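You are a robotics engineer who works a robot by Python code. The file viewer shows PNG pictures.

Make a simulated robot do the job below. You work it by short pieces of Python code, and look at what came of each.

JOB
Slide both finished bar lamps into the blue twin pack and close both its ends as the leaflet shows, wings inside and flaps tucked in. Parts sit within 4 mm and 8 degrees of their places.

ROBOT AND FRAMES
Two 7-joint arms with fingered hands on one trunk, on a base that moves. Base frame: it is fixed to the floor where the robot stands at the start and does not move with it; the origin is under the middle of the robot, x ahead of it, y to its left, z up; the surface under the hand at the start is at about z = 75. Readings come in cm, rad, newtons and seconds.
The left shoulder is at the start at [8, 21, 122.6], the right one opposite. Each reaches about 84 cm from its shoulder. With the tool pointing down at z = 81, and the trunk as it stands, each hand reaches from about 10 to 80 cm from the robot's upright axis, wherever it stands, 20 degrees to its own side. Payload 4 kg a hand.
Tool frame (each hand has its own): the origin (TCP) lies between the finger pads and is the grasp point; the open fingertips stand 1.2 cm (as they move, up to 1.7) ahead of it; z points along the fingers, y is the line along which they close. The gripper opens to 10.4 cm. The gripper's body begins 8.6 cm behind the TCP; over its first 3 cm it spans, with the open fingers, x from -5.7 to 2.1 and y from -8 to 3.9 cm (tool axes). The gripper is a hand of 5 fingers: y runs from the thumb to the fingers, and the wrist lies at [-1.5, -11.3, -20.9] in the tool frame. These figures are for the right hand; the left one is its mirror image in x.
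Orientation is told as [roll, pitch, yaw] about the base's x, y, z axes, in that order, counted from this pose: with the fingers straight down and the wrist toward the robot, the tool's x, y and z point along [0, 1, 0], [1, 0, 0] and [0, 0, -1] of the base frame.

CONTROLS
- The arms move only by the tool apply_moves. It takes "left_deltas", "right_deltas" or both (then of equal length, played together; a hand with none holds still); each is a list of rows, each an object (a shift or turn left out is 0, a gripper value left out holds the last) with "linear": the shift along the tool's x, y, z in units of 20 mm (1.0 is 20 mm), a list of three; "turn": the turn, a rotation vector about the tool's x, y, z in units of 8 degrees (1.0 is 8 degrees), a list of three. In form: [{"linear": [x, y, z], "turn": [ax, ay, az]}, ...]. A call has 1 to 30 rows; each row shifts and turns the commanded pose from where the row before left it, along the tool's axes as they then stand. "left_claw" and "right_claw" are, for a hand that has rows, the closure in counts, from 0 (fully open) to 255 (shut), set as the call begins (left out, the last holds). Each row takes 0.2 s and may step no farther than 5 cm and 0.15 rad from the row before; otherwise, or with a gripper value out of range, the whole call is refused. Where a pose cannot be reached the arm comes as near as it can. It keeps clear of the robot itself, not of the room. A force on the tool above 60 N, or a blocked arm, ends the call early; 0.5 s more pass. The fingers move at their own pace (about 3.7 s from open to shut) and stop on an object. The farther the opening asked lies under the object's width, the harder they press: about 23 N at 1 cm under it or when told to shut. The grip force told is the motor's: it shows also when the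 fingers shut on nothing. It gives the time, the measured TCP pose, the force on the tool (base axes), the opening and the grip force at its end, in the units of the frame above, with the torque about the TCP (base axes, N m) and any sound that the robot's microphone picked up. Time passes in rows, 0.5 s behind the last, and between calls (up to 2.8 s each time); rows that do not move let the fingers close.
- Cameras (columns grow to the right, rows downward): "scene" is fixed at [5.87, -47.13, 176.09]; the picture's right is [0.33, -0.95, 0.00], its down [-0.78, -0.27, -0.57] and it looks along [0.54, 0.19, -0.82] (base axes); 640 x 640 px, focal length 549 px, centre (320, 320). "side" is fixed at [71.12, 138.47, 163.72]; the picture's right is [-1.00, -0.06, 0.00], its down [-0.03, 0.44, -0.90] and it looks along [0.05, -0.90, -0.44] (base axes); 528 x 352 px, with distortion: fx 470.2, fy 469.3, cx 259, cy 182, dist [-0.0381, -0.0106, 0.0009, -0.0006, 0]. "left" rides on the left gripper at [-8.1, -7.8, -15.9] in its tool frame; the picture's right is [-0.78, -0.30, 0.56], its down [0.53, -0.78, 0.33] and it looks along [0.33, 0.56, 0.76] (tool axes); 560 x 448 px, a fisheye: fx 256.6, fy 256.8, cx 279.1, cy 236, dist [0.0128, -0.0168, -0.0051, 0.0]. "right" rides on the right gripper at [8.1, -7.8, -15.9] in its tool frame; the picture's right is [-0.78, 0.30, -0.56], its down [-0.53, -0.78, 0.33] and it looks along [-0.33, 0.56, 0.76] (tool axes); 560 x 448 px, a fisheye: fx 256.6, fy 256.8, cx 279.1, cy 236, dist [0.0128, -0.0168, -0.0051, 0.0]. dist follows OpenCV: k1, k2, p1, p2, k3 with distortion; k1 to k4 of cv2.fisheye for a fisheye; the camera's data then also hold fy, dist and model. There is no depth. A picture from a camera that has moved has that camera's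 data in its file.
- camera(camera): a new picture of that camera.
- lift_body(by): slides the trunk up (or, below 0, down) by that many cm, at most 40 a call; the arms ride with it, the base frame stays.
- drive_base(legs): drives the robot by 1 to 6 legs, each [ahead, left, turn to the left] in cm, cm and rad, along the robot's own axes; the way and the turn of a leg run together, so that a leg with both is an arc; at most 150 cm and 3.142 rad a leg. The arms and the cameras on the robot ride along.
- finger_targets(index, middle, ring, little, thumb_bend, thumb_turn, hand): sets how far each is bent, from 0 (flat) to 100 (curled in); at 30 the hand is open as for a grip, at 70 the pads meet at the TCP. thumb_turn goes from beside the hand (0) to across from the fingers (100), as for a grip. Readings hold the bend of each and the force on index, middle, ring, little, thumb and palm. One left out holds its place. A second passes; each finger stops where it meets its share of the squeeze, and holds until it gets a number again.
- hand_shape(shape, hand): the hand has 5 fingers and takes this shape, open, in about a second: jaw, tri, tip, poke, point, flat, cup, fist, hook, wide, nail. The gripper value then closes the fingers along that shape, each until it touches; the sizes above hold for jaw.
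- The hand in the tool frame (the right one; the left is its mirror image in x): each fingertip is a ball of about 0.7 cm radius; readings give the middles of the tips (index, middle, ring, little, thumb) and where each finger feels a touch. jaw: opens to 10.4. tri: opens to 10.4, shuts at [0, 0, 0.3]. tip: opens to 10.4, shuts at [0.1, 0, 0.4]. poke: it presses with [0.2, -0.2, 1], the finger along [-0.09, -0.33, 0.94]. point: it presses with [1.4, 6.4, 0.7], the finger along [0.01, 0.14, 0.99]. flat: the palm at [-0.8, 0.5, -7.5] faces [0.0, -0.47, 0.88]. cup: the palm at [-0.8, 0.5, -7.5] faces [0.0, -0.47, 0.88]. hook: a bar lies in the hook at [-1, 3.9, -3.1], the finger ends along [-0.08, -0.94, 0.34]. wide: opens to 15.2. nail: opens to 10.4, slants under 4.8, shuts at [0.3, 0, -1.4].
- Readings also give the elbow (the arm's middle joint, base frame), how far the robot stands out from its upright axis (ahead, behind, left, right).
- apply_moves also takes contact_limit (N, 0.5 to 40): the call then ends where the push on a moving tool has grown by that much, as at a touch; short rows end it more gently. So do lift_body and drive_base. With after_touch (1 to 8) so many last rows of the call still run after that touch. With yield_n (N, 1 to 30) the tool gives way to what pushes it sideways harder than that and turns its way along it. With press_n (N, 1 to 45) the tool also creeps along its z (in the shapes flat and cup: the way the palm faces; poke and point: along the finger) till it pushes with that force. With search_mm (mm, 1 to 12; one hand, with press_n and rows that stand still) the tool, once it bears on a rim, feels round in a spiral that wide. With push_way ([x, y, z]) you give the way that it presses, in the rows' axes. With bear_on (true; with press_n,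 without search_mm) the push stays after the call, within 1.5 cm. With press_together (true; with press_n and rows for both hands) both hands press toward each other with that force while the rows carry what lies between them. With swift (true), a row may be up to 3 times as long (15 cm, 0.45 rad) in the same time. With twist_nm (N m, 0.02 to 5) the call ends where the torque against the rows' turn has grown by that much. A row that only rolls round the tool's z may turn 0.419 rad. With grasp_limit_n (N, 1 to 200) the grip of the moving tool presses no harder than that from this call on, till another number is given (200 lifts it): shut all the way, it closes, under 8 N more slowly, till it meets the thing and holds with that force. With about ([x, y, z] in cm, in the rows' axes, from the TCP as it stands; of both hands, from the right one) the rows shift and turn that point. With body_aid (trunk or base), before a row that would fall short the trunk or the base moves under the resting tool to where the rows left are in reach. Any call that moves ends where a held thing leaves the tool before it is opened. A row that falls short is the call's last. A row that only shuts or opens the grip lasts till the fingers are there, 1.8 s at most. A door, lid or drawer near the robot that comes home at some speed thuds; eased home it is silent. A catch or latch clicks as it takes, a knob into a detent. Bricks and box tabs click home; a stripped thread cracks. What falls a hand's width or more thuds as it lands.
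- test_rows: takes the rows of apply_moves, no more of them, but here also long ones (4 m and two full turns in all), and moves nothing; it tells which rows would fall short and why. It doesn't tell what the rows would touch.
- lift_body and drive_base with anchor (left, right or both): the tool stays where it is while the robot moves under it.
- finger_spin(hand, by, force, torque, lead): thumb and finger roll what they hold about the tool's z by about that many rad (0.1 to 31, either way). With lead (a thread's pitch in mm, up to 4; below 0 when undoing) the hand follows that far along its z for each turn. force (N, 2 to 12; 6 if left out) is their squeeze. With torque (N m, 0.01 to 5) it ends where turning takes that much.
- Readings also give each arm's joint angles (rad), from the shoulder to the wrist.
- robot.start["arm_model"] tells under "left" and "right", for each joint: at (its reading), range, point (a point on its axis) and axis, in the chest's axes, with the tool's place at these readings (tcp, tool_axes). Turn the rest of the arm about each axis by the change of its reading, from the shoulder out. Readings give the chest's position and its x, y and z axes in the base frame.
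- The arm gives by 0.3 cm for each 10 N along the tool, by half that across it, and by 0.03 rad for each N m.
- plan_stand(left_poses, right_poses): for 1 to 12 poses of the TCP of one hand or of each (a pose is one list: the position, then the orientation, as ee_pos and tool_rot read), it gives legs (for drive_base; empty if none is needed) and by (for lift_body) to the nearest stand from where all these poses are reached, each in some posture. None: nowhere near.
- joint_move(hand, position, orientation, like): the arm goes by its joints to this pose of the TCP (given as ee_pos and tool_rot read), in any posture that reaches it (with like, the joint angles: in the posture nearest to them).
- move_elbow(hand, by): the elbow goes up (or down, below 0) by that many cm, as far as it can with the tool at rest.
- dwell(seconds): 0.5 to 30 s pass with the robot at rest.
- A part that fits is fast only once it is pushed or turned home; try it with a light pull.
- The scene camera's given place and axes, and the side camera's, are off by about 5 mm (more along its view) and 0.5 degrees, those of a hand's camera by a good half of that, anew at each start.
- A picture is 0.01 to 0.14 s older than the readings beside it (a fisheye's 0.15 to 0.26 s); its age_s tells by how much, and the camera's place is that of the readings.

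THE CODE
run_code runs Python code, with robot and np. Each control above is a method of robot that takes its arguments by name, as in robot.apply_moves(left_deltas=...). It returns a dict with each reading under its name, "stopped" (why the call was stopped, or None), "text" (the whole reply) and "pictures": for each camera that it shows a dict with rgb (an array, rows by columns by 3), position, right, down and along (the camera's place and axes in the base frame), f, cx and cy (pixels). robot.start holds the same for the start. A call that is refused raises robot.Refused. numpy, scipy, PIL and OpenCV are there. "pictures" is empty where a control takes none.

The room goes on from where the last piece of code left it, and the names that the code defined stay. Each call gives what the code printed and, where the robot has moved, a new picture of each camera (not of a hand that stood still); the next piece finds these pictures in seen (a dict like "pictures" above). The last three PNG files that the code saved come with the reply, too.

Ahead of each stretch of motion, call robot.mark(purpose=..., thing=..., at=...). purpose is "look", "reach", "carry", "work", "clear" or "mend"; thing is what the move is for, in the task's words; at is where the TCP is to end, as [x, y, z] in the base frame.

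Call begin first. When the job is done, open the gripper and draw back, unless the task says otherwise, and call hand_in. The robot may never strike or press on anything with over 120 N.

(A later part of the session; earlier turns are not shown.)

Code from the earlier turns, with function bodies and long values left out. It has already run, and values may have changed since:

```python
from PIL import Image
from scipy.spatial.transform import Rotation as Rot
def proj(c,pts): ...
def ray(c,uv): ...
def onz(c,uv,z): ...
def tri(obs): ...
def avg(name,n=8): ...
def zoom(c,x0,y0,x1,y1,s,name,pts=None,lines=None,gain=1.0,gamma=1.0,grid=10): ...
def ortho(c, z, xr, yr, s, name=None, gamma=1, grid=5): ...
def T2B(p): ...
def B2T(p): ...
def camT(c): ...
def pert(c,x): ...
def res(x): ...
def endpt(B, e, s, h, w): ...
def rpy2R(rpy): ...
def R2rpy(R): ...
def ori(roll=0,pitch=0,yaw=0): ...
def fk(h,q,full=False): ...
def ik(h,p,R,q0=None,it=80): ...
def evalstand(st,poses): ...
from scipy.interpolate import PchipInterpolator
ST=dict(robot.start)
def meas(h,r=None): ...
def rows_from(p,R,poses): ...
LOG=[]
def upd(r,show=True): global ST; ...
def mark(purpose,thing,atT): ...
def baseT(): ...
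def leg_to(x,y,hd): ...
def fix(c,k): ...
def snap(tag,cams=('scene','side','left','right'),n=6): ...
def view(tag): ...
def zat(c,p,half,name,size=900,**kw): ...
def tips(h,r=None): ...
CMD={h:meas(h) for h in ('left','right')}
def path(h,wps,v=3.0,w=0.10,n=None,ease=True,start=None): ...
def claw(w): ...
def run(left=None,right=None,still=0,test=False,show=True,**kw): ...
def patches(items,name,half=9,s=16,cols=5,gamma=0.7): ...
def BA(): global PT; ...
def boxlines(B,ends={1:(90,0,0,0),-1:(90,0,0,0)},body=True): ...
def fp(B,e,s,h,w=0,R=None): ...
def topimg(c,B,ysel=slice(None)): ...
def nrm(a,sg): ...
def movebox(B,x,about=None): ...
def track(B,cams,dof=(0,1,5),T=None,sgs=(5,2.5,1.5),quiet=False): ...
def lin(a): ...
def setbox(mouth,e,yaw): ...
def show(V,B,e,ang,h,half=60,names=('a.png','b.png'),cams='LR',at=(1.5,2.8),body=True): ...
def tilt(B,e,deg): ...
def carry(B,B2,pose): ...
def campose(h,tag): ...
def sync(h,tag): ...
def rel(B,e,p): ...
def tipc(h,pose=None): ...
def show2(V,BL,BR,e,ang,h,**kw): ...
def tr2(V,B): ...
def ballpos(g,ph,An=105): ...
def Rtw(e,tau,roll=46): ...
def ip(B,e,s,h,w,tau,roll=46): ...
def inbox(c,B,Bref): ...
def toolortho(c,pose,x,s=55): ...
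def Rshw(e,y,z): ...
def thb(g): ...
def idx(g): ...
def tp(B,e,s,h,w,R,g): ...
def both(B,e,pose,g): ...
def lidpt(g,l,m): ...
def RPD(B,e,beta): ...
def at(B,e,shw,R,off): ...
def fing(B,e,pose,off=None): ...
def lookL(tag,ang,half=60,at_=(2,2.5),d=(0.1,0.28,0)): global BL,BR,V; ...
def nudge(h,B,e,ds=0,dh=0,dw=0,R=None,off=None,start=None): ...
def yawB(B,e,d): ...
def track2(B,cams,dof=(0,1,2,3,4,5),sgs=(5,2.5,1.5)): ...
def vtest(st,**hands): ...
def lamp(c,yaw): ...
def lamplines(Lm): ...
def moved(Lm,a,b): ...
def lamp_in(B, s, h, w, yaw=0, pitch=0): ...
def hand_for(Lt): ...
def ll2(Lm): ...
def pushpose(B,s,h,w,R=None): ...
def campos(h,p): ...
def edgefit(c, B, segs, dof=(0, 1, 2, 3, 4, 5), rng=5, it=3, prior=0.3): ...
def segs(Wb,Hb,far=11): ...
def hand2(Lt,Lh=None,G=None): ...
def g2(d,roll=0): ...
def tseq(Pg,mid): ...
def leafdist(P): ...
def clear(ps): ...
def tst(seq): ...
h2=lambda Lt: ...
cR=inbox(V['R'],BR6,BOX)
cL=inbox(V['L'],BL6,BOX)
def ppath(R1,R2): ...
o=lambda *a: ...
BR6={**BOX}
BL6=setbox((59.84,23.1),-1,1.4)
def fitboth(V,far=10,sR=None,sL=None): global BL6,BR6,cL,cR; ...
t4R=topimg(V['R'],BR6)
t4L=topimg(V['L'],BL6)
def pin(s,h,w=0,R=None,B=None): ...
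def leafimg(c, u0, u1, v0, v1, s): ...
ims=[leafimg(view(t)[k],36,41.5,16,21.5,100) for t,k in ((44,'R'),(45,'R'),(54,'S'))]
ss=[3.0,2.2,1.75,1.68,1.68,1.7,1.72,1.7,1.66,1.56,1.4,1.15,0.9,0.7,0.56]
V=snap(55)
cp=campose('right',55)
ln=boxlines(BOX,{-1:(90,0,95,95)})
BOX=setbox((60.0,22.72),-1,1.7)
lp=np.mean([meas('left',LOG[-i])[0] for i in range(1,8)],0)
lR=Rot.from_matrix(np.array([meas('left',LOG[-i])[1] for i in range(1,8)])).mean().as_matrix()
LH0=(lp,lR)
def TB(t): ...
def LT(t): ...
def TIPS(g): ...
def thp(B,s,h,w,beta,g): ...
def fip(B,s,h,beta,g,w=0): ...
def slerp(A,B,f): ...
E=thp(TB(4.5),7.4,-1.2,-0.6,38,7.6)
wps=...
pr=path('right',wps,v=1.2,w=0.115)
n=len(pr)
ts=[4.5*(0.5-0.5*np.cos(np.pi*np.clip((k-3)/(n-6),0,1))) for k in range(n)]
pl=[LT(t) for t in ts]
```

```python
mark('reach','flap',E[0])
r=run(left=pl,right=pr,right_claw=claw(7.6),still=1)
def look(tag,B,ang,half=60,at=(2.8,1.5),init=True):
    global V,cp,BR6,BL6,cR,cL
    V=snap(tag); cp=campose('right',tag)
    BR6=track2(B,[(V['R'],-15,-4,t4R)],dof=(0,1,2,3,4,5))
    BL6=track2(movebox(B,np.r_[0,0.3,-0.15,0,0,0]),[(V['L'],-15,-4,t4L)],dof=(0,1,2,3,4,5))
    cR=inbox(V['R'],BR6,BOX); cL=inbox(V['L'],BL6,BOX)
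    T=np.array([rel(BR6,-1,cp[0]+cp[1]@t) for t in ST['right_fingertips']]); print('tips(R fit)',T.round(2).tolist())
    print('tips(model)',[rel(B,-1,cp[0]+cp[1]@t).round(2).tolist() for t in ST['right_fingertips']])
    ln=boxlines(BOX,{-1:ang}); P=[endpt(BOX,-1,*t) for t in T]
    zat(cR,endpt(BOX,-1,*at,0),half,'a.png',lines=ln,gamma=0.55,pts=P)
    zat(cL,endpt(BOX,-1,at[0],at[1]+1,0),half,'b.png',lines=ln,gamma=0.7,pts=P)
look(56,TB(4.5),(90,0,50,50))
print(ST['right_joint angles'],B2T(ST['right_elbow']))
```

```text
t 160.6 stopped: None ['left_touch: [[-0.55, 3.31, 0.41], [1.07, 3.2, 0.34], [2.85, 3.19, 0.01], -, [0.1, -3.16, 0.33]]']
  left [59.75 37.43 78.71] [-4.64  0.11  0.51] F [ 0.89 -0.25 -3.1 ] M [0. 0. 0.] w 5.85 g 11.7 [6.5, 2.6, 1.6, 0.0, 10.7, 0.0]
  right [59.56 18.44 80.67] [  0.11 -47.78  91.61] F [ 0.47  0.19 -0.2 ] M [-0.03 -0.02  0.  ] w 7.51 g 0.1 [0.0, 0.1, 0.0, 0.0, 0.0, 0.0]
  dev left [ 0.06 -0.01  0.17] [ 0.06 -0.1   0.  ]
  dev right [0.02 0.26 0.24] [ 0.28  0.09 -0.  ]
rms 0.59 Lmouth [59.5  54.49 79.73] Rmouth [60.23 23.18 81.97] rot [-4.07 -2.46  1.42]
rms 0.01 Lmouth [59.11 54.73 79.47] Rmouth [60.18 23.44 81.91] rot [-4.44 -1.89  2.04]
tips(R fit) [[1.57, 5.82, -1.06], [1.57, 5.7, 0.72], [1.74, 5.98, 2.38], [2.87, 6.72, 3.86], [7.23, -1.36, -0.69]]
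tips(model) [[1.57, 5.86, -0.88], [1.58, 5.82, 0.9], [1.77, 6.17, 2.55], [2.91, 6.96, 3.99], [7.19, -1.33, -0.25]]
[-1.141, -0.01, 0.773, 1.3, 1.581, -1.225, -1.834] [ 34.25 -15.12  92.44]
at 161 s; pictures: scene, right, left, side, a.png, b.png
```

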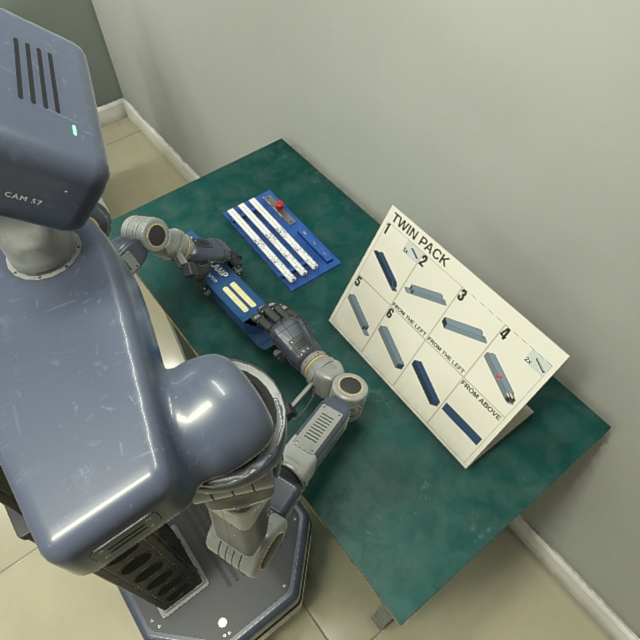

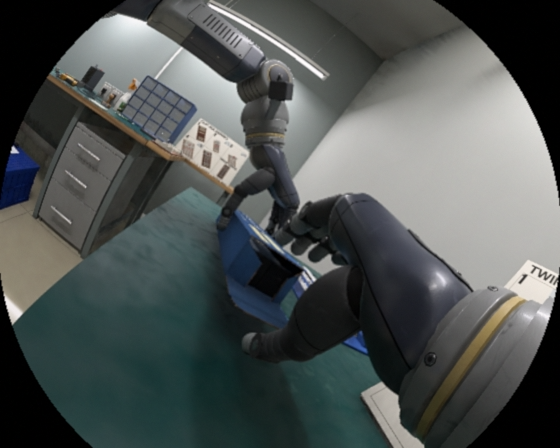

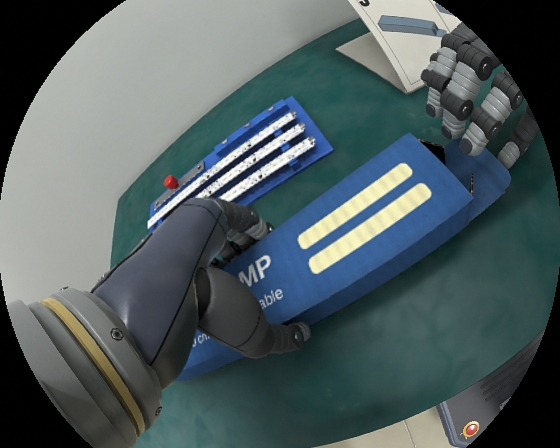

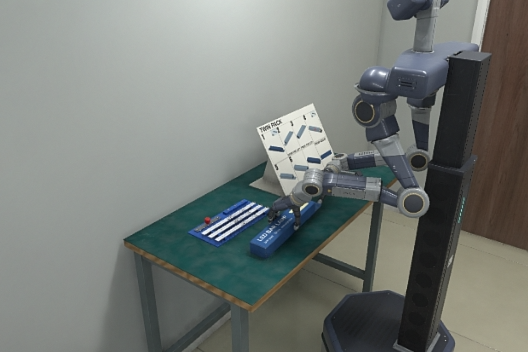

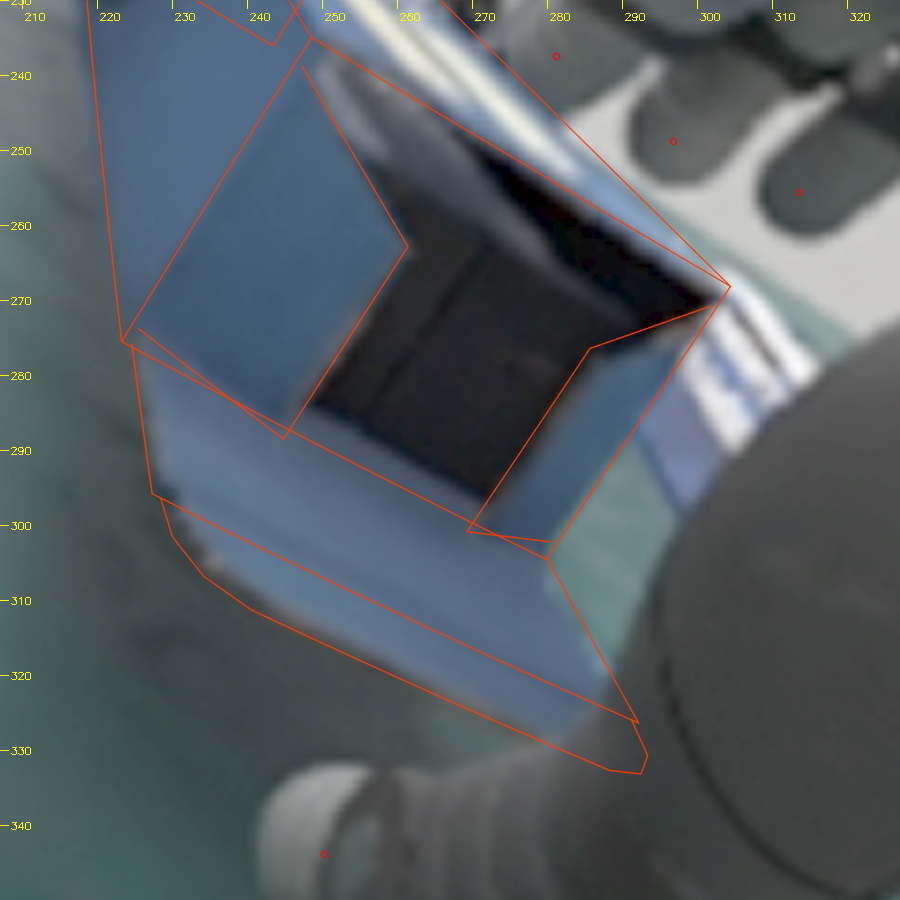

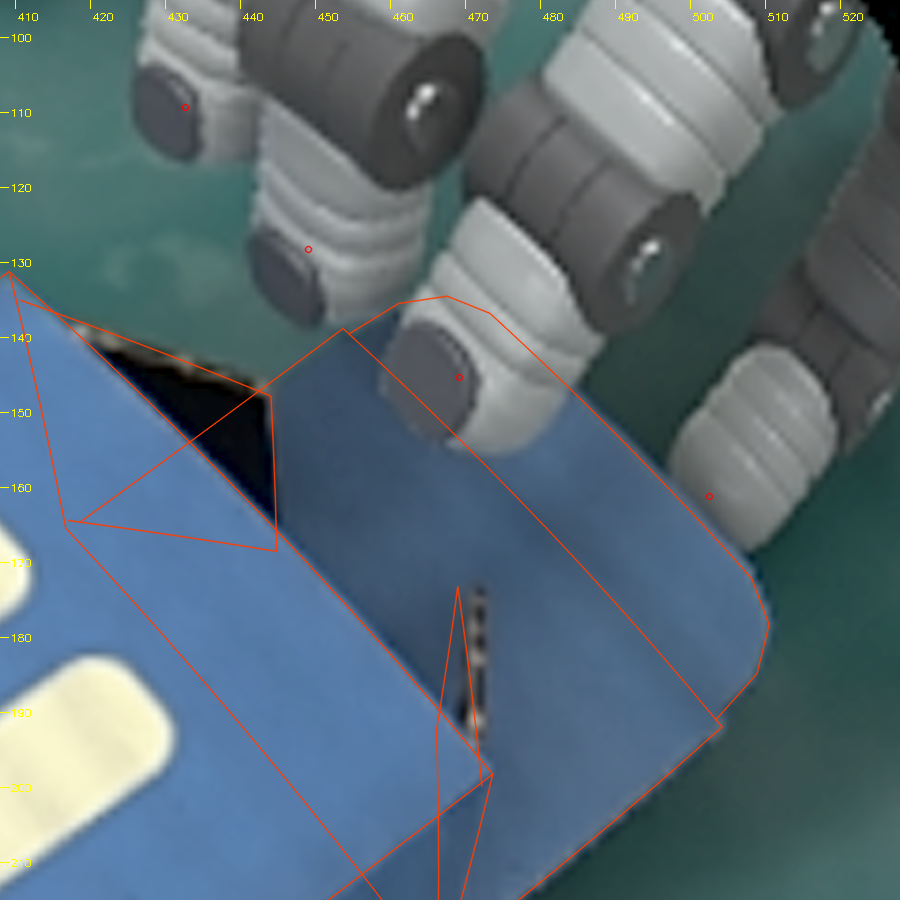

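```python
CMD['right']=cp
def sweep(pts,n):
    # pts: rows of (s,h,w,beta,tau); smooth in path length
    P=np.array(pts,float); d=np.r_[0,np.cumsum(np.maximum(np.linalg.norm(np.diff(P[:,:3],axis=0),axis=1),np.abs(np.diff(P[:,4]))*0.45))]
    wt=np.ones(n); wt[0]=wt[-1]=0.6; u=np.minimum(np.cumsum(wt)/wt.sum()*d[-1],d[-1])
    return PchipInterpolator(d,P)(u)
Q=sweep([(7.2,-1.33,-0.3,38,4.5),(5.9,-1.25,-0.3,38,4.5),(5.5,-0.6,-0.3,39,4.2),(5.5,0.8,-0.3,41,2.8),(5.1,1.7,-0.3,43,1.4)],8)
pr=[thp(TB(t),s,h,w,b,7.5) for s,h,w,b,t in Q]; pl=[LT(q[4]) for q in Q]
mark('work','flap',thp(BOX,3.45,1.08,-0.3,48,7.5)[0])
r=run(left=pl,right=pr,still=1)
def look(tag,B,ang,half=60,at=(2.8,1.5)):
    global V,cp,BR6,BL6,cR,cL
    V=snap(tag); cp=campose('right',tag)
    BL6=track2(movebox(B,np.r_[0.1,0.3,-0.05,0,0,0]),[(V['L'],-15,-4,t4L)],dof=(0,1,2,3,4,5))
    BR6=movebox(BL6,np.r_[0.05,-0.28,0.05,0,0,0])
    cR=inbox(V['R'],BR6,BOX); cL=inbox(V['L'],BL6,BOX)
    T=np.array([rel(BR6,-1,cp[0]+cp[1]@t) for t in ST['right_fingertips']]); print('tips(L fit)',T.round(2).tolist())
    print('tips(model)',[rel(B,-1,cp[0]+cp[1]@t).round(2).tolist() for t in ST['right_fingertips']])
    draw(ang,half,at)
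def draw(ang,half=60,at=(2.8,1.5)):
    T=np.array([rel(BR6,-1,cp[0]+cp[1]@t) for t in ST['right_fingertips']])
    ln=boxlines(BOX,{-1:ang}); P=[endpt(BOX,-1,*t) for t in T]
    zat(cR,endpt(BOX,-1,*at,0),half,'a.png',lines=ln,gamma=0.55,pts=P)
    zat(cL,endpt(BOX,-1,at[0],at[1]+1,0),half,'b.png',lines=ln,gamma=0.7,pts=P)
look(57,TB(1.4),(77,65,48,50))
```

```text
t 162.9 stopped: None ['left_touch: [[-0.66, 3.28, 0.45], [1.09, 3.18, 0.48], [2.77, 3.13, -0.03], -, [0.03, -3.21, 0.25]]', 'right_touch: [-, -, -, -, [0.02, -4.12, 0.31]]']
  left [59.74 37.33 77.8 ] [-1.66  0.23  0.45] F [ 1.36  0.66 -1.5 ] M [ 0.02 -0.01 -0.03] w 5.85 g 11.7 [6.6, 2.6, 1.7, 0.1, 10.7, 0.0]
  right [59.57 20.54 81.37] [ -0.34 -45.89  91.38] F [ 0.35 -1.8  -1.  ] M [-0.02 -0.02  0.  ] w 7.85 g 0.0 [0.1, 0.0, 0.0, 0.1, 1.8, 0.1]
  dev left [0.04 0.05 0.17] [-0.06 -0.05 -0.07]
  dev right [-0.19 -0.06  0.33] [ 0.3  -0.23 -0.56]
rms 0.03 Lmouth [58.92 54.61 79.31] Rmouth [59.94 23.25 80.56] rot [-2.25 -2.01  1.9 ]
tips(L fit) [[-0.78, 7.89, -0.82], [-0.74, 7.8, 0.96], [-0.56, 8.11, 2.62], [0.53, 8.95, 4.07], [5.51, 0.94, -0.45]]
tips(model) [[-0.96, 8.27, -0.94], [-0.92, 8.25, 0.84], [-0.75, 8.62, 2.48], [0.33, 9.52, 3.91], [5.43, 1.44, -0.32]]
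at 163 s; pictures: scene, right, left, side, a.png, b.png
```

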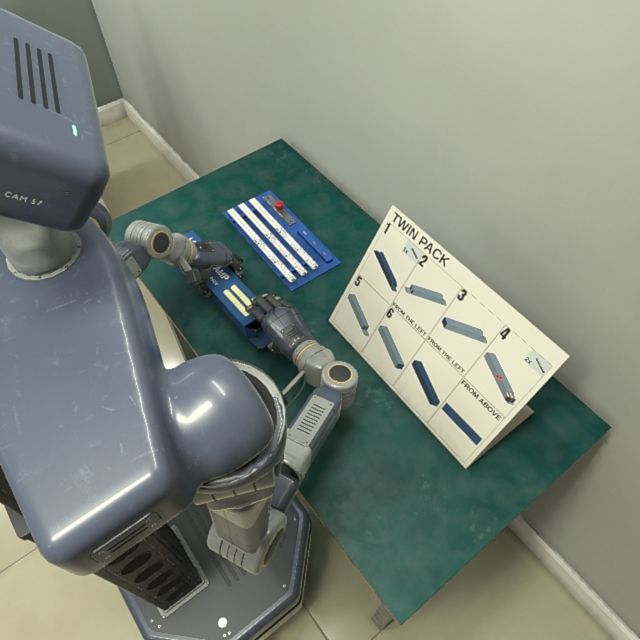

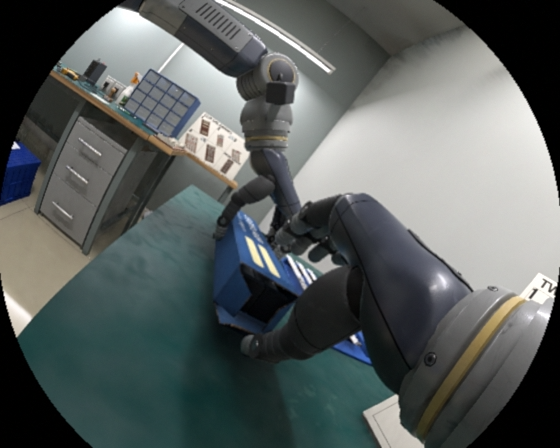

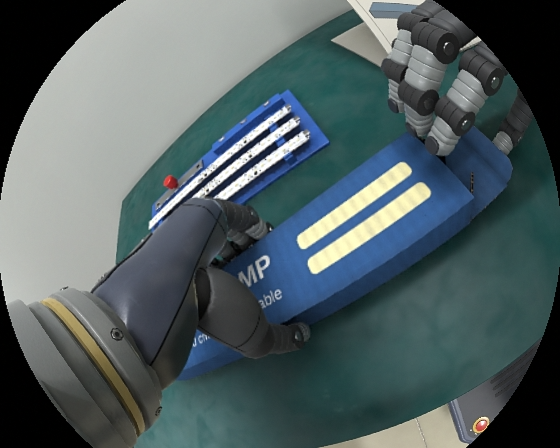

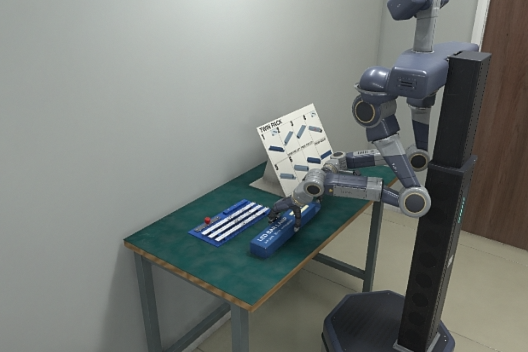

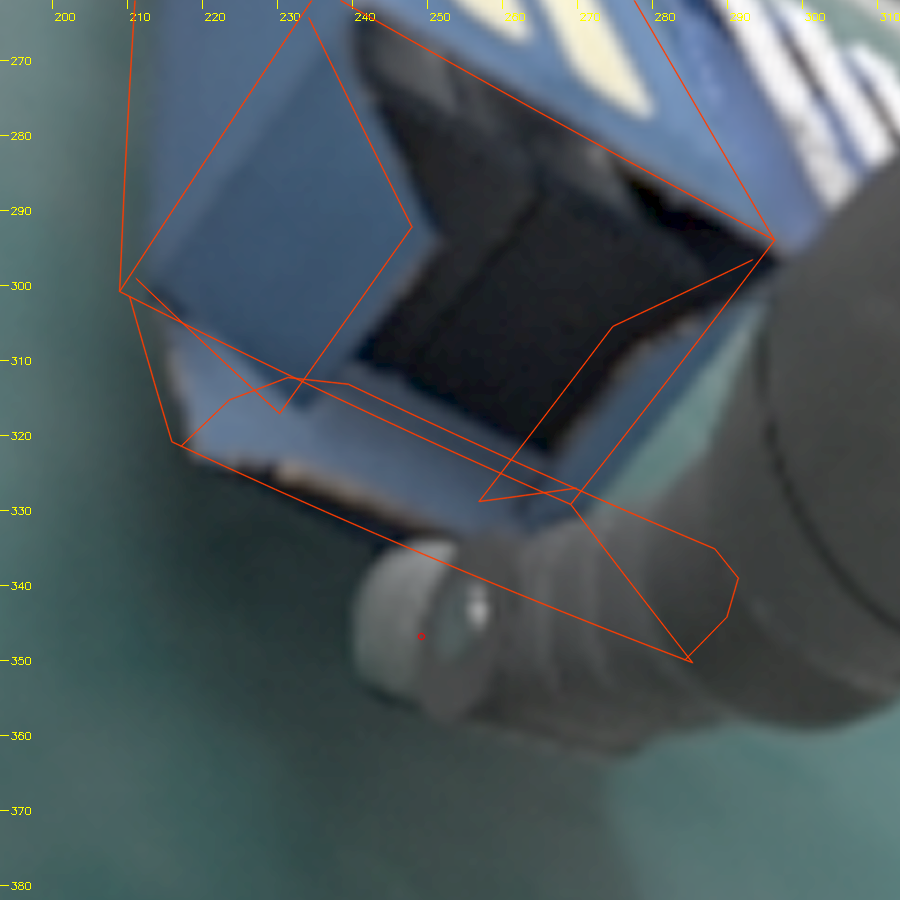

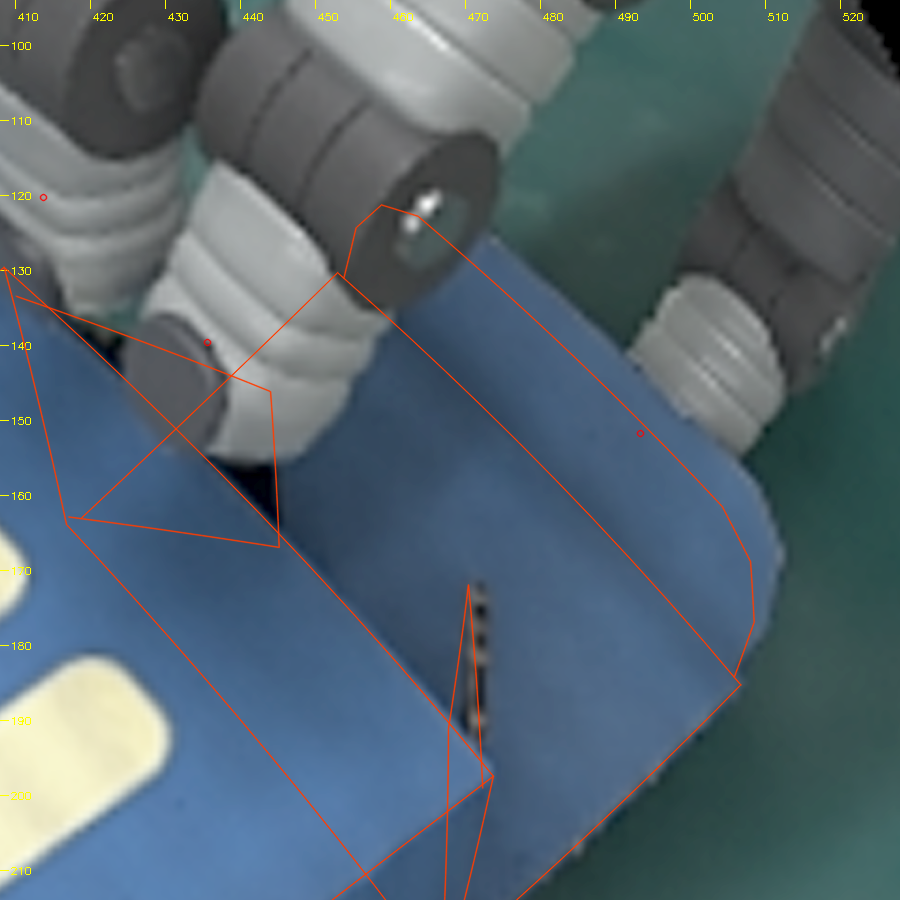

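```python
CMD['right']=cp
t0=rel(BOX,-1,cp[0]+cp[1]@TIPS(7.5)[4]); print(t0)
Q=sweep([(*t0,43,1.4),(5.0,2.55,-0.3,44,0.0),(4.55,2.3,-0.3,45,-0.2),(4.25,2.05,-0.3,46,-0.2)],6)
pr=[thp(BOX,s,h,w,b,7.5) for s,h,w,b,t in Q]; pl=[LT(q[4]) for q in Q]
r=run(left=pl,right=pr,still=1)
segM=[((0,4.4,-2.9),(0,4.4,2.9)),((-0.5,4.4,-3.21),(-10,4.4,-3.21)),((-0.5,4.4,3.21),(-6,4.4,3.21)),((0,0.5,-3.21),(0,4.0,-3.21))]
def look(tag,B,ang,half=60,at=(2.8,1.5),sg=None):
    global V,cp,BR6,BL6,cR,cL
    V=snap(tag); cp=campose('right',tag)
    BL6=track2(movebox(B,np.r_[0.1,0.3,-0.05,0,0,0]),[(V['L'],-15,-4,t4L)],dof=(0,1,2,3,4,5))
    BR6=movebox(BL6,np.r_[0.2,-0.25,0.05,0,0,0])
    BR6=edgefit(V['R'],BR6,sg or segM,dof=(0,2),prior=1,rng=4,it=3)
    cR=inbox(V['R'],BR6,BOX); cL=inbox(V['L'],BL6,BOX)
    T=np.array([rel(BR6,-1,cp[0]+cp[1]@t) for t in ST['right_fingertips']]); print('tips(fit)',T.round(2).tolist())
    print('tips(model)',[rel(B,-1,cp[0]+cp[1]@t).round(2).tolist() for t in ST['right_fingertips']],ST['right_fingertips'])
    draw(ang,half,at)
look(58,BOX,(80,80,48,50))
```

```text
[ 5.17  2.59 -0.28]
t 165.7 stopped: None ['left_touch: [[-0.65, 3.18, 0.43], [0.93, 3.24, 0.43], [2.78, 3.18, 0.03], -, [-0.04, -3.23, 0.25]]', 'right_touch: [-, -, -, -, [-0.1, -4.46, 1.05]]']
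  left [59.76 37.2  77.29] [-0.29  0.    0.57] F [-0.08  0.31 -3.2 ] M [-0.02 -0.   -0.01] w 5.85 g 12.3 [6.0, 3.1, 1.3, 0.0, 10.8, 0.0]
  right [59.37 21.63 80.71] [  0.57 -43.6   91.56] F [ 0.41 -1.53  0.9 ] M [-0.03 -0.02 -0.01] w 7.73 g 0.1 [0.1, 0.1, 0.1, 0.0, 0.8, 0.1]
  dev left [ 0.07 -0.01  0.13] [-0.28 -0.32  0.04]
  dev right [-0.37  0.14  0.3 ] [-0.41  0.4   0.25]
rms 0.18 Lmouth [58.68 54.24 79.98] Rmouth [60.09 22.89 79.09] rot [ 1.7  -3.06  2.53]
med 0.49 Rmouth [60.28 22.64 79.48] rot [ 1.7  -3.06  2.53]
tips(fit) [[-2.59, 8.38, -1.11], [-2.54, 8.24, 0.67], [-2.4, 8.52, 2.33], [-1.4, 9.42, 3.82], [4.16, 2.3, -0.89]]
tips(model) [[-2.37, 8.45, -1.09], [-2.35, 8.4, 0.69], [-2.22, 8.76, 2.35], [-1.22, 9.71, 3.8], [4.2, 2.19, -0.44]] [[0.68, 4.52, 0.36], [-1.1, 4.48, 0.37], [-2.75, 4.64, 0.01], [-4.19, 4.57, -1.38], [0.02, -4.55, 0.35]]
at 166 s; pictures: scene, right, left, side, a.png, b.png
```

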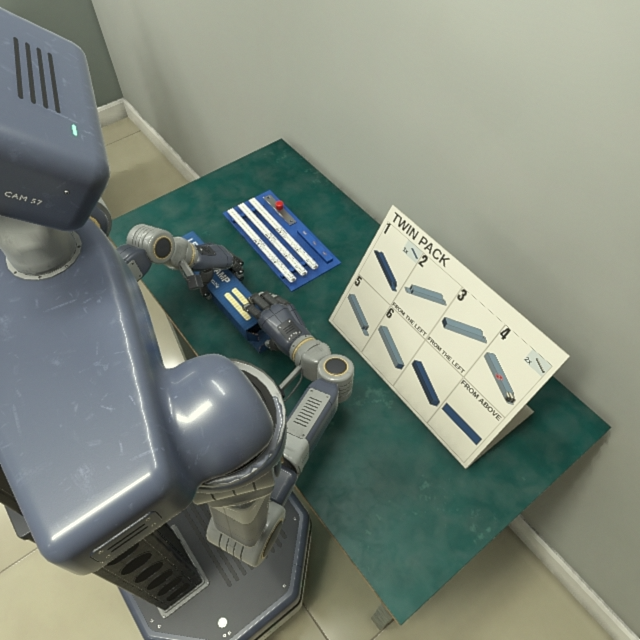

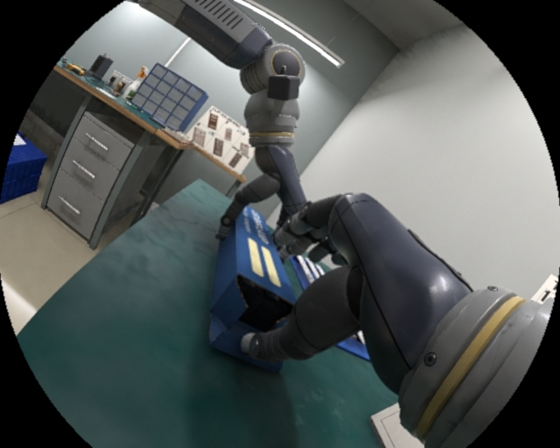

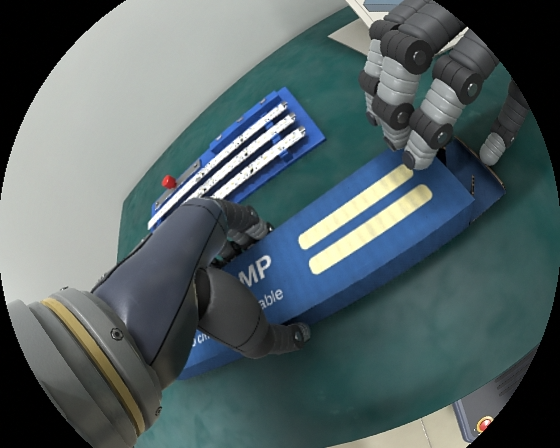

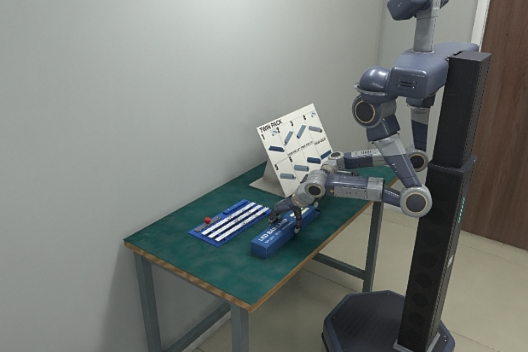

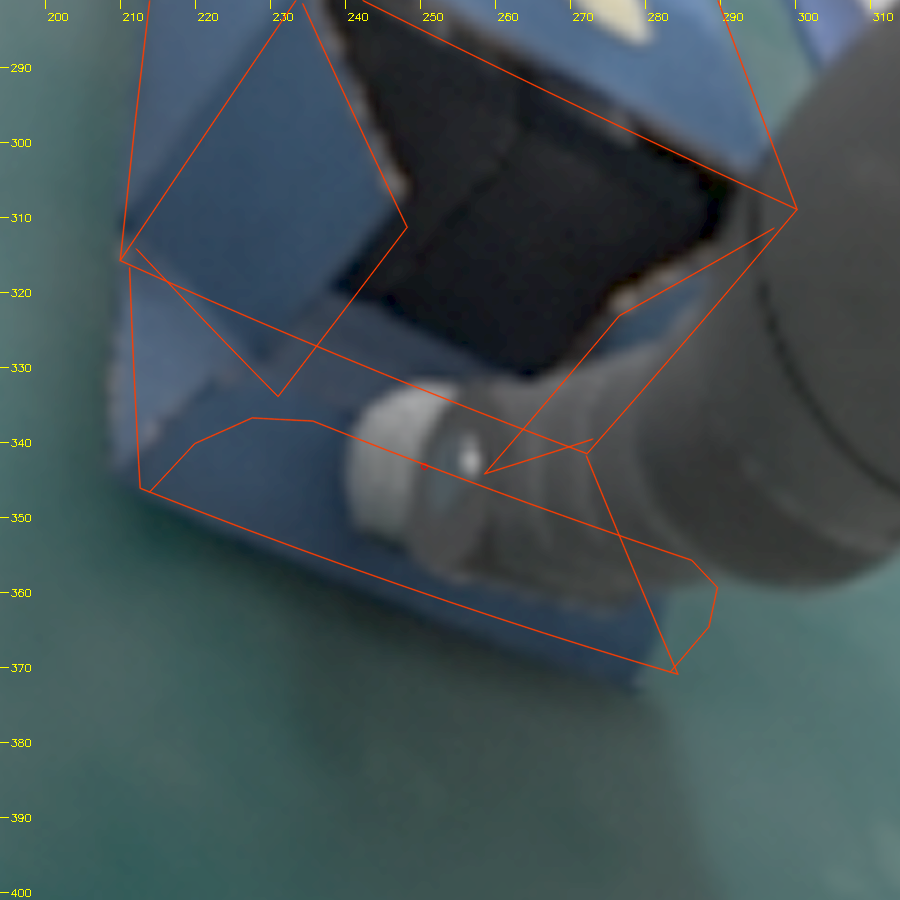

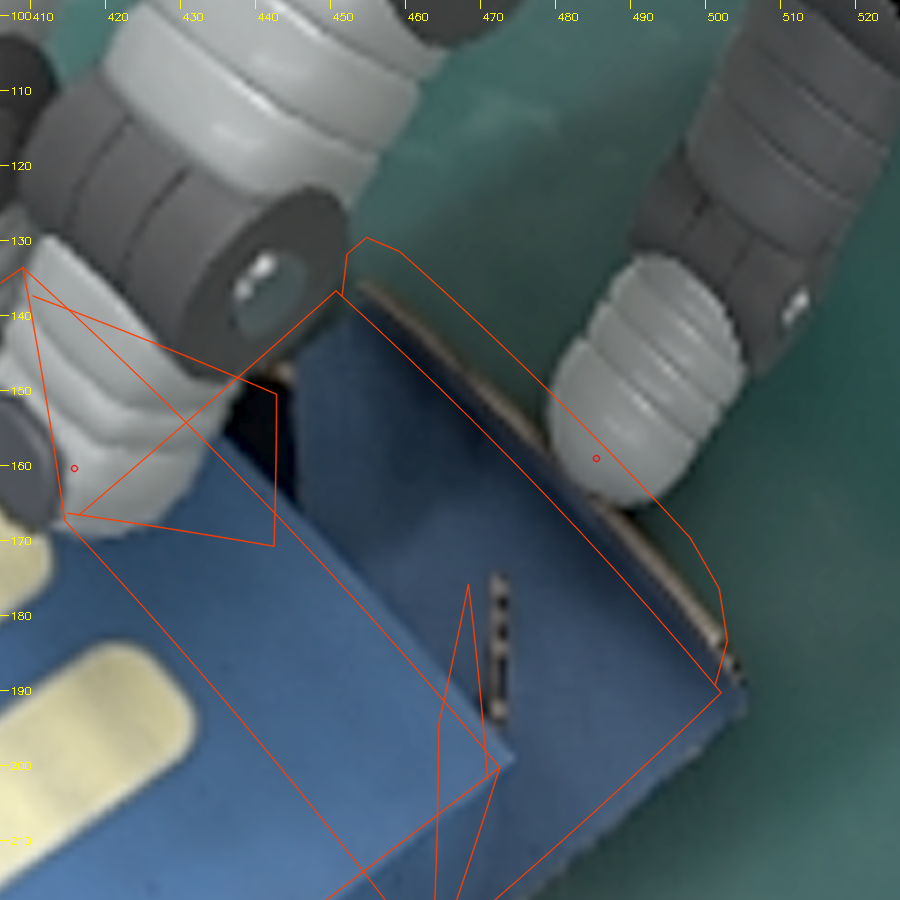

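```python
def look(tag,B,ang,half=60,at=(2.8,1.5),sg=None,y0=-15,new=True):
    global V,cp,BR6,BL6,cR,cL
    V=snap(tag) if new else view(tag); cp=campose('right',tag)
    BL6=track2(movebox(B,np.r_[0.1,0.3,-0.05,0,0,0]),[(V['L'],y0,-4,t4L)],dof=(0,1,2,3,4,5))
    BR6=movebox(BL6,np.r_[0.2,-0.25,0.05,0,0,0])
    BR6=edgefit(V['R'],BR6,sg or segM,dof=(0,2),prior=1,rng=4,it=3)
    cR=inbox(V['R'],BR6,BOX); cL=inbox(V['L'],BL6,BOX)
    T=np.array([rel(BR6,-1,cp[0]+cp[1]@t) for t in ST['right_fingertips']]); print('tips(fit)',T.round(2).tolist())
    print('tips(model)',[rel(B,-1,cp[0]+cp[1]@t).round(2).tolist() for t in ST['right_fingertips']],ST['right_fingertips'])
    draw(ang,half,at)
look(58,BOX,(82,110,46,48),y0=-11,new=False)
th=rel(BR6,-1,cp[0]+cp[1]@TIPS(7.5)[4]); t0=rel(BOX,-1,cp[0]+cp[1]@TIPS(7.5)[4]); print(th,t0)
assert abs(th[0]-t0[0])<0.25
CMD['right']=cp
Q=sweep([(*t0,46,-0.2),(4.08,1.65,-0.4,47,-0.4),(3.85,1.28,-0.4,48,-0.4),(3.5,0.98,-0.4,49,-0.4)],5)
pr=[thp(BOX,s,h,w,b,7.5) for s,h,w,b,t in Q]; pl=[LT(q[4]) for q in Q]
r=run(left=pl,right=pr,still=1)
look(59,BOX,(90,165,46,48),y0=-10)
```

```text
rms 0.01 Lmouth [59.04 54.27 79.33] Rmouth [59.91 22.88 79.41] rot [-0.13 -2.19  1.6 ]
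med 0.32 Rmouth [60.1  22.63 79.74] rot [-0.13 -2.19  1.6 ]
tips(fit) [[-2.45, 8.18, -1.04], [-2.44, 8.06, 0.74], [-2.31, 8.36, 2.4], [-1.31, 9.25, 3.89], [4.1, 1.88, -0.62]]
tips(model) [[-2.37, 8.45, -1.09], [-2.35, 8.4, 0.69], [-2.22, 8.76, 2.35], [-1.22, 9.71, 3.8], [4.2, 2.19, -0.44]] [[0.68, 4.52, 0.36], [-1.1, 4.48, 0.37], [-2.75, 4.64, 0.01], [-4.19, 4.57, -1.38], [0.02, -4.55, 0.35]]
[ 4.1   1.95 -0.6 ] [ 4.2   2.26 -0.42]
t 167.5 stopped: None ['left_touch: [[-0.61, 3.21, 0.36], [0.93, 3.25, 0.42], [2.78, 3.19, 0.18], -, [-0.09, -3.18, 0.31]]', 'right_touch: [-, -, -, -, [0.47, -5.05, 1.05]]']
  left [59.61 37.18 77.39] [0.4  0.17 0.4 ] F [-0.85  1.11 -2.9 ] M [ 0.    0.05 -0.05] w 5.79 g 12.2 [6.2, 2.9, 1.3, 0.0, 10.6, 0.0]
  right [59.45 22.48 79.41] [ -0.11 -40.85  91.56] F [-0.29 -2.47  5.1 ] M [-0.23  0.04 -0.01] w 7.59 g 0.1 [0.0, 0.1, 0.0, 0.0, 4.8, 0.0]
  dev left [-0.09 -0.02  0.29] [ 0.21 -0.15 -0.13]
  dev right [-0.16  0.07  0.23] [-0.15 -0.09 -0.22]
rms 0.01 Lmouth [58.96 54.22 79.48] Rmouth [60.03 22.84 79.25] rot [ 0.44 -1.78  1.95]
med 0.38 Rmouth [60.12 22.59 79.62] rot [ 0.44 -1.78  1.95]
tips(fit) [[-3.61, 6.67, -1.02], [-3.57, 6.58, 0.75], [-3.45, 6.91, 2.41], [-2.49, 7.88, 3.88], [3.33, 0.87, -0.58]]
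tips(model) [[-3.45, 6.87, -0.99], [-3.42, 6.83, 0.79], [-3.3, 7.21, 2.44], [-2.34, 8.22, 3.88], [3.45, 1.03, -0.34]] [[0.68, 4.52, 0.36], [-1.1, 4.48, 0.37], [-2.75, 4.64, 0.01], [-4.19, 4.57, -1.38], [0.02, -4.51, 0.27]]
at 167 s; pictures: scene, right, side, a.png, b.png
```

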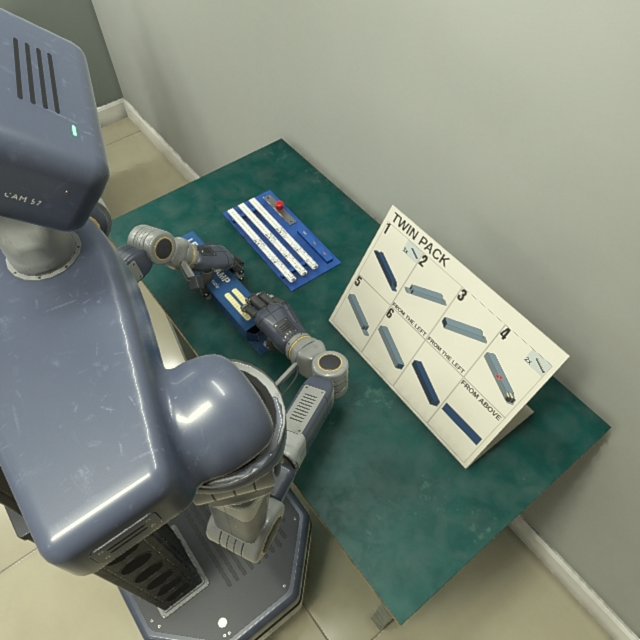

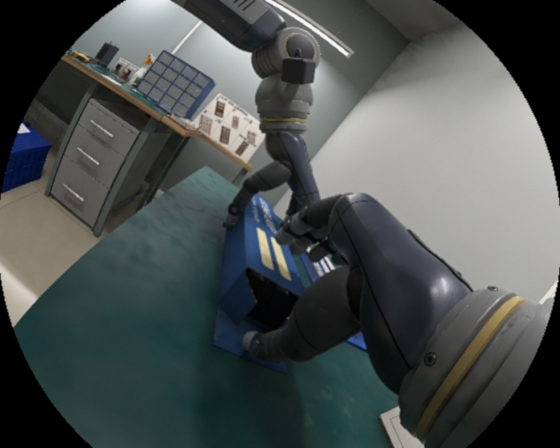

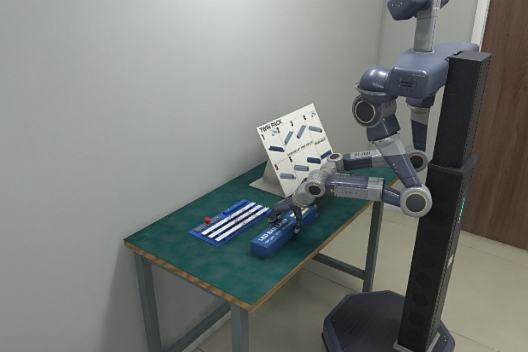

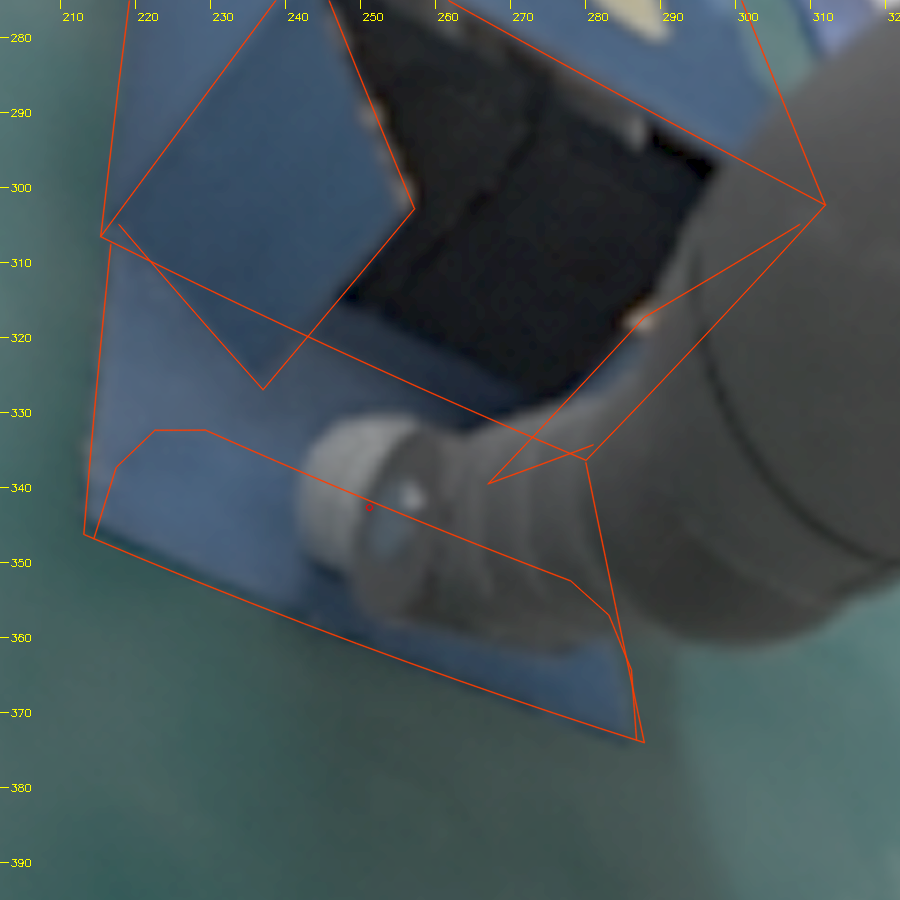

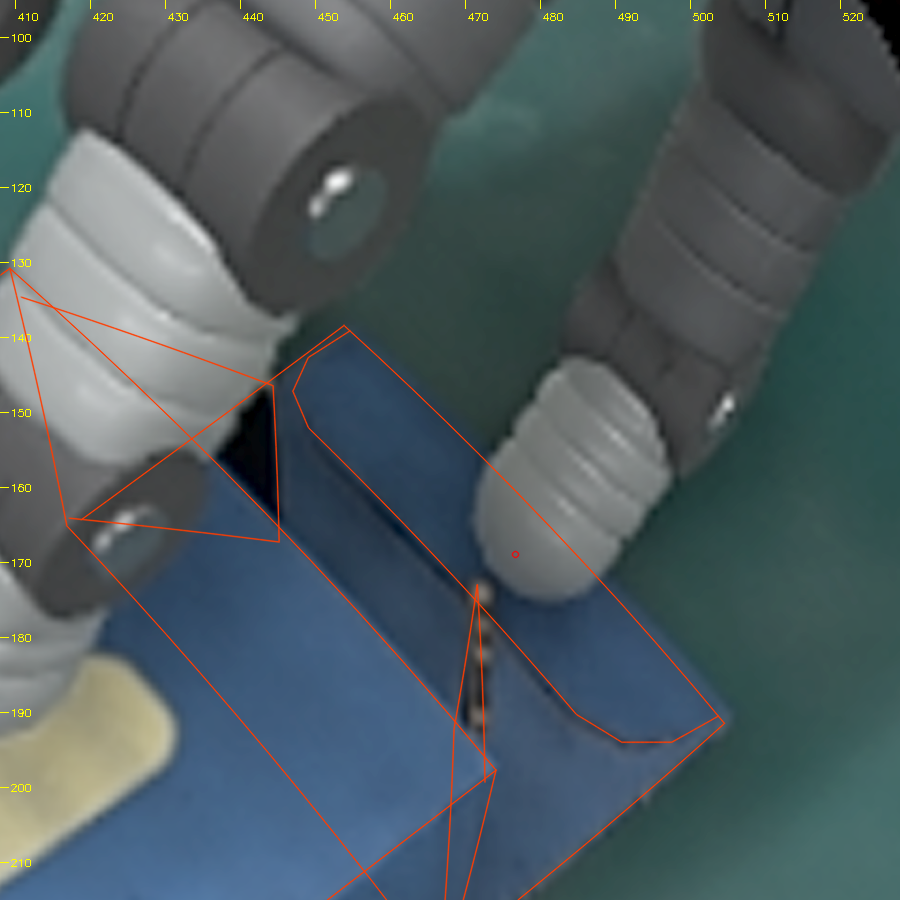

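```python
CMD['right']=cp
OFF=np.array([0.1,-0.1,0.2])
def TR(t): return movebox(TB(t),np.r_[OFF,0,0,0])
t0=rel(TR(0),-1,cp[0]+cp[1]@TIPS(7.5)[4]); print(t0)
Q=sweep([(*t0,49,0),(4.25,1.65,-0.5,47,0),(5.6,1.9,-0.7,44,0.6),(6.8,1.1,-0.9,41,3.0),(6.6,-0.5,-1.05,38,5.5),(5.7,-1.15,-1.07,37,6)],12)
gs=[max(3.3,7.5-0.56*(k+0.5)) for k in range(len(Q))]
pr=[thp(TR(t),s,h,w,b,g) for (s,h,w,b,t),g in zip(Q,gs)]; pl=[LT(q[4]) for q in Q]
for a,q,g in zip(pr,Q,gs):
    P=a[0]+TIPS(g)@a[1].T; print([rel(TR(q[4]),-1,P[i]).round(1).tolist() for i in (0,2,4)],'zmin %.1f'%(P[:,2].min()-75),'wr %.1f'%((a[0]+a[1]@[-1.5,-11.3,-20.9])[2]-75))
fut=[fip(TR(6),0.9,2.1,35,3.3),fip(TR(6),0.9,2.1,35,0.9),fip(TR(6),0.9,5.3,35,2.3),fip(TR(6),1.5,4.6,30,0.5),fip(TR(6),-0.5,5.3,30,0.5)]
run(left=pl+[pl[-1]]*5,right=pr+fut,test=True)
mark('reach','flap',pr[-1][0])
r=run(left=pl,right=pr,right_claw=claw(3.3),still=1)
look(60,TB(6),(84,90,46,48))
```

```text
[ 3.32  0.82 -0.42]
[[-3.0, 6.8, -1.0], [-2.8, 7.1, 2.3], [3.6, 1.1, -0.4]] zmin 1.4 wr 12.6
[[-2.0, 7.0, -1.1], [-1.8, 7.2, 2.3], [4.0, 1.5, -0.5]] zmin 1.8 wr 12.5
[[-0.9, 6.9, -1.1], [-0.8, 7.1, 2.2], [4.6, 1.7, -0.5]] zmin 2.0 wr 12.2
[[0.2, 6.7, -1.2], [0.4, 7.0, 2.1], [5.2, 1.9, -0.6]] zmin 2.3 wr 11.9
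[[1.3, 6.5, -1.3], [1.5, 6.7, 2.0], [5.8, 1.9, -0.7]] zmin 2.6 wr 11.7
[[2.4, 5.9, -1.4], [2.6, 6.1, 1.9], [6.4, 1.6, -0.8]] zmin 3.0 wr 11.7
[[3.3, 5.1, -1.5], [3.5, 5.3, 1.9], [6.8, 1.2, -0.9]] zmin 3.3 wr 11.8
[[3.7, 4.2, -1.6], [3.9, 4.4, 1.8], [6.8, 0.6, -1.0]] zmin 3.5 wr 11.7
[[3.7, 3.6, -1.6], [3.9, 3.8, 1.7], [6.7, -0.1, -1.0]] zmin 3.5 wr 11.7
[[3.6, 3.1, -1.7], [3.8, 3.3, 1.7], [6.6, -0.6, -1.1]] zmin 3.3 wr 11.4
[[3.2, 2.7, -1.7], [3.4, 3.0, 1.7], [6.1, -1.0, -1.1]] zmin 3.1 wr 11.1
[[2.8, 2.6, -1.7], [3.0, 2.8, 1.7], [5.7, -1.2, -1.1]] zmin 3.0 wr 10.9
17 rows every row is in reach
t 170.2 stopped: None ['left_touch: [[-0.64, 3.29, 0.43], [1.08, 3.2, 0.3], [2.78, 3.17, -0.03], -, [0.05, -3.18, 0.29]]']
  left [59.68 37.48 79.16] [-6.25  0.06  0.63] F [-0.55  0.11 -2.5 ] M [ 0.01 -0.01  0.03] w 5.79 g 12.2 [6.6, 2.6, 1.7, 0.0, 10.9, 0.0]
  right [59.04 18.47 79.97] [ -0.17 -47.56  92.07] F [ 0.19 -0.47 -0.2 ] M [ 0.01 -0.02  0.04] w 3.4 g 0.1 [0.0, 0.1, 0.0, 0.1, 0.1, 0.0]
  dev left [-0.   -0.05  0.19] [-0.04 -0.13  0.12]
  dev right [-0.11  0.08  0.06] [ 0.56 -0.1   0.24]
rms 0.03 Lmouth [58.89 54.8  79.4 ] Rmouth [60.17 23.6  82.67] rot [-5.92 -2.04  2.45]
med 0.42 Rmouth [60.21 23.35 82.8 ] rot [-5.92 -2.04  2.45]
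tips(fit) [[2.89, 2.46, -1.93], [2.84, 2.46, -0.24], [3.13, 2.66, 1.47], [4.02, 3.48, 2.95], [5.77, -1.37, -1.46]]
tips(model) [[2.93, 2.51, -1.6], [2.87, 2.57, 0.09], [3.13, 2.82, 1.79], [4.0, 3.7, 3.25], [5.8, -1.3, -0.97]] [[0.61, 2.34, 0.4], [-1.08, 2.42, 0.41], [-2.78, 2.46, 0.04], [-4.24, 2.64, -1.18], [0.0, -2.43, 0.35]]
at 170 s; pictures: scene, right, left, side, a.png, b.png
```

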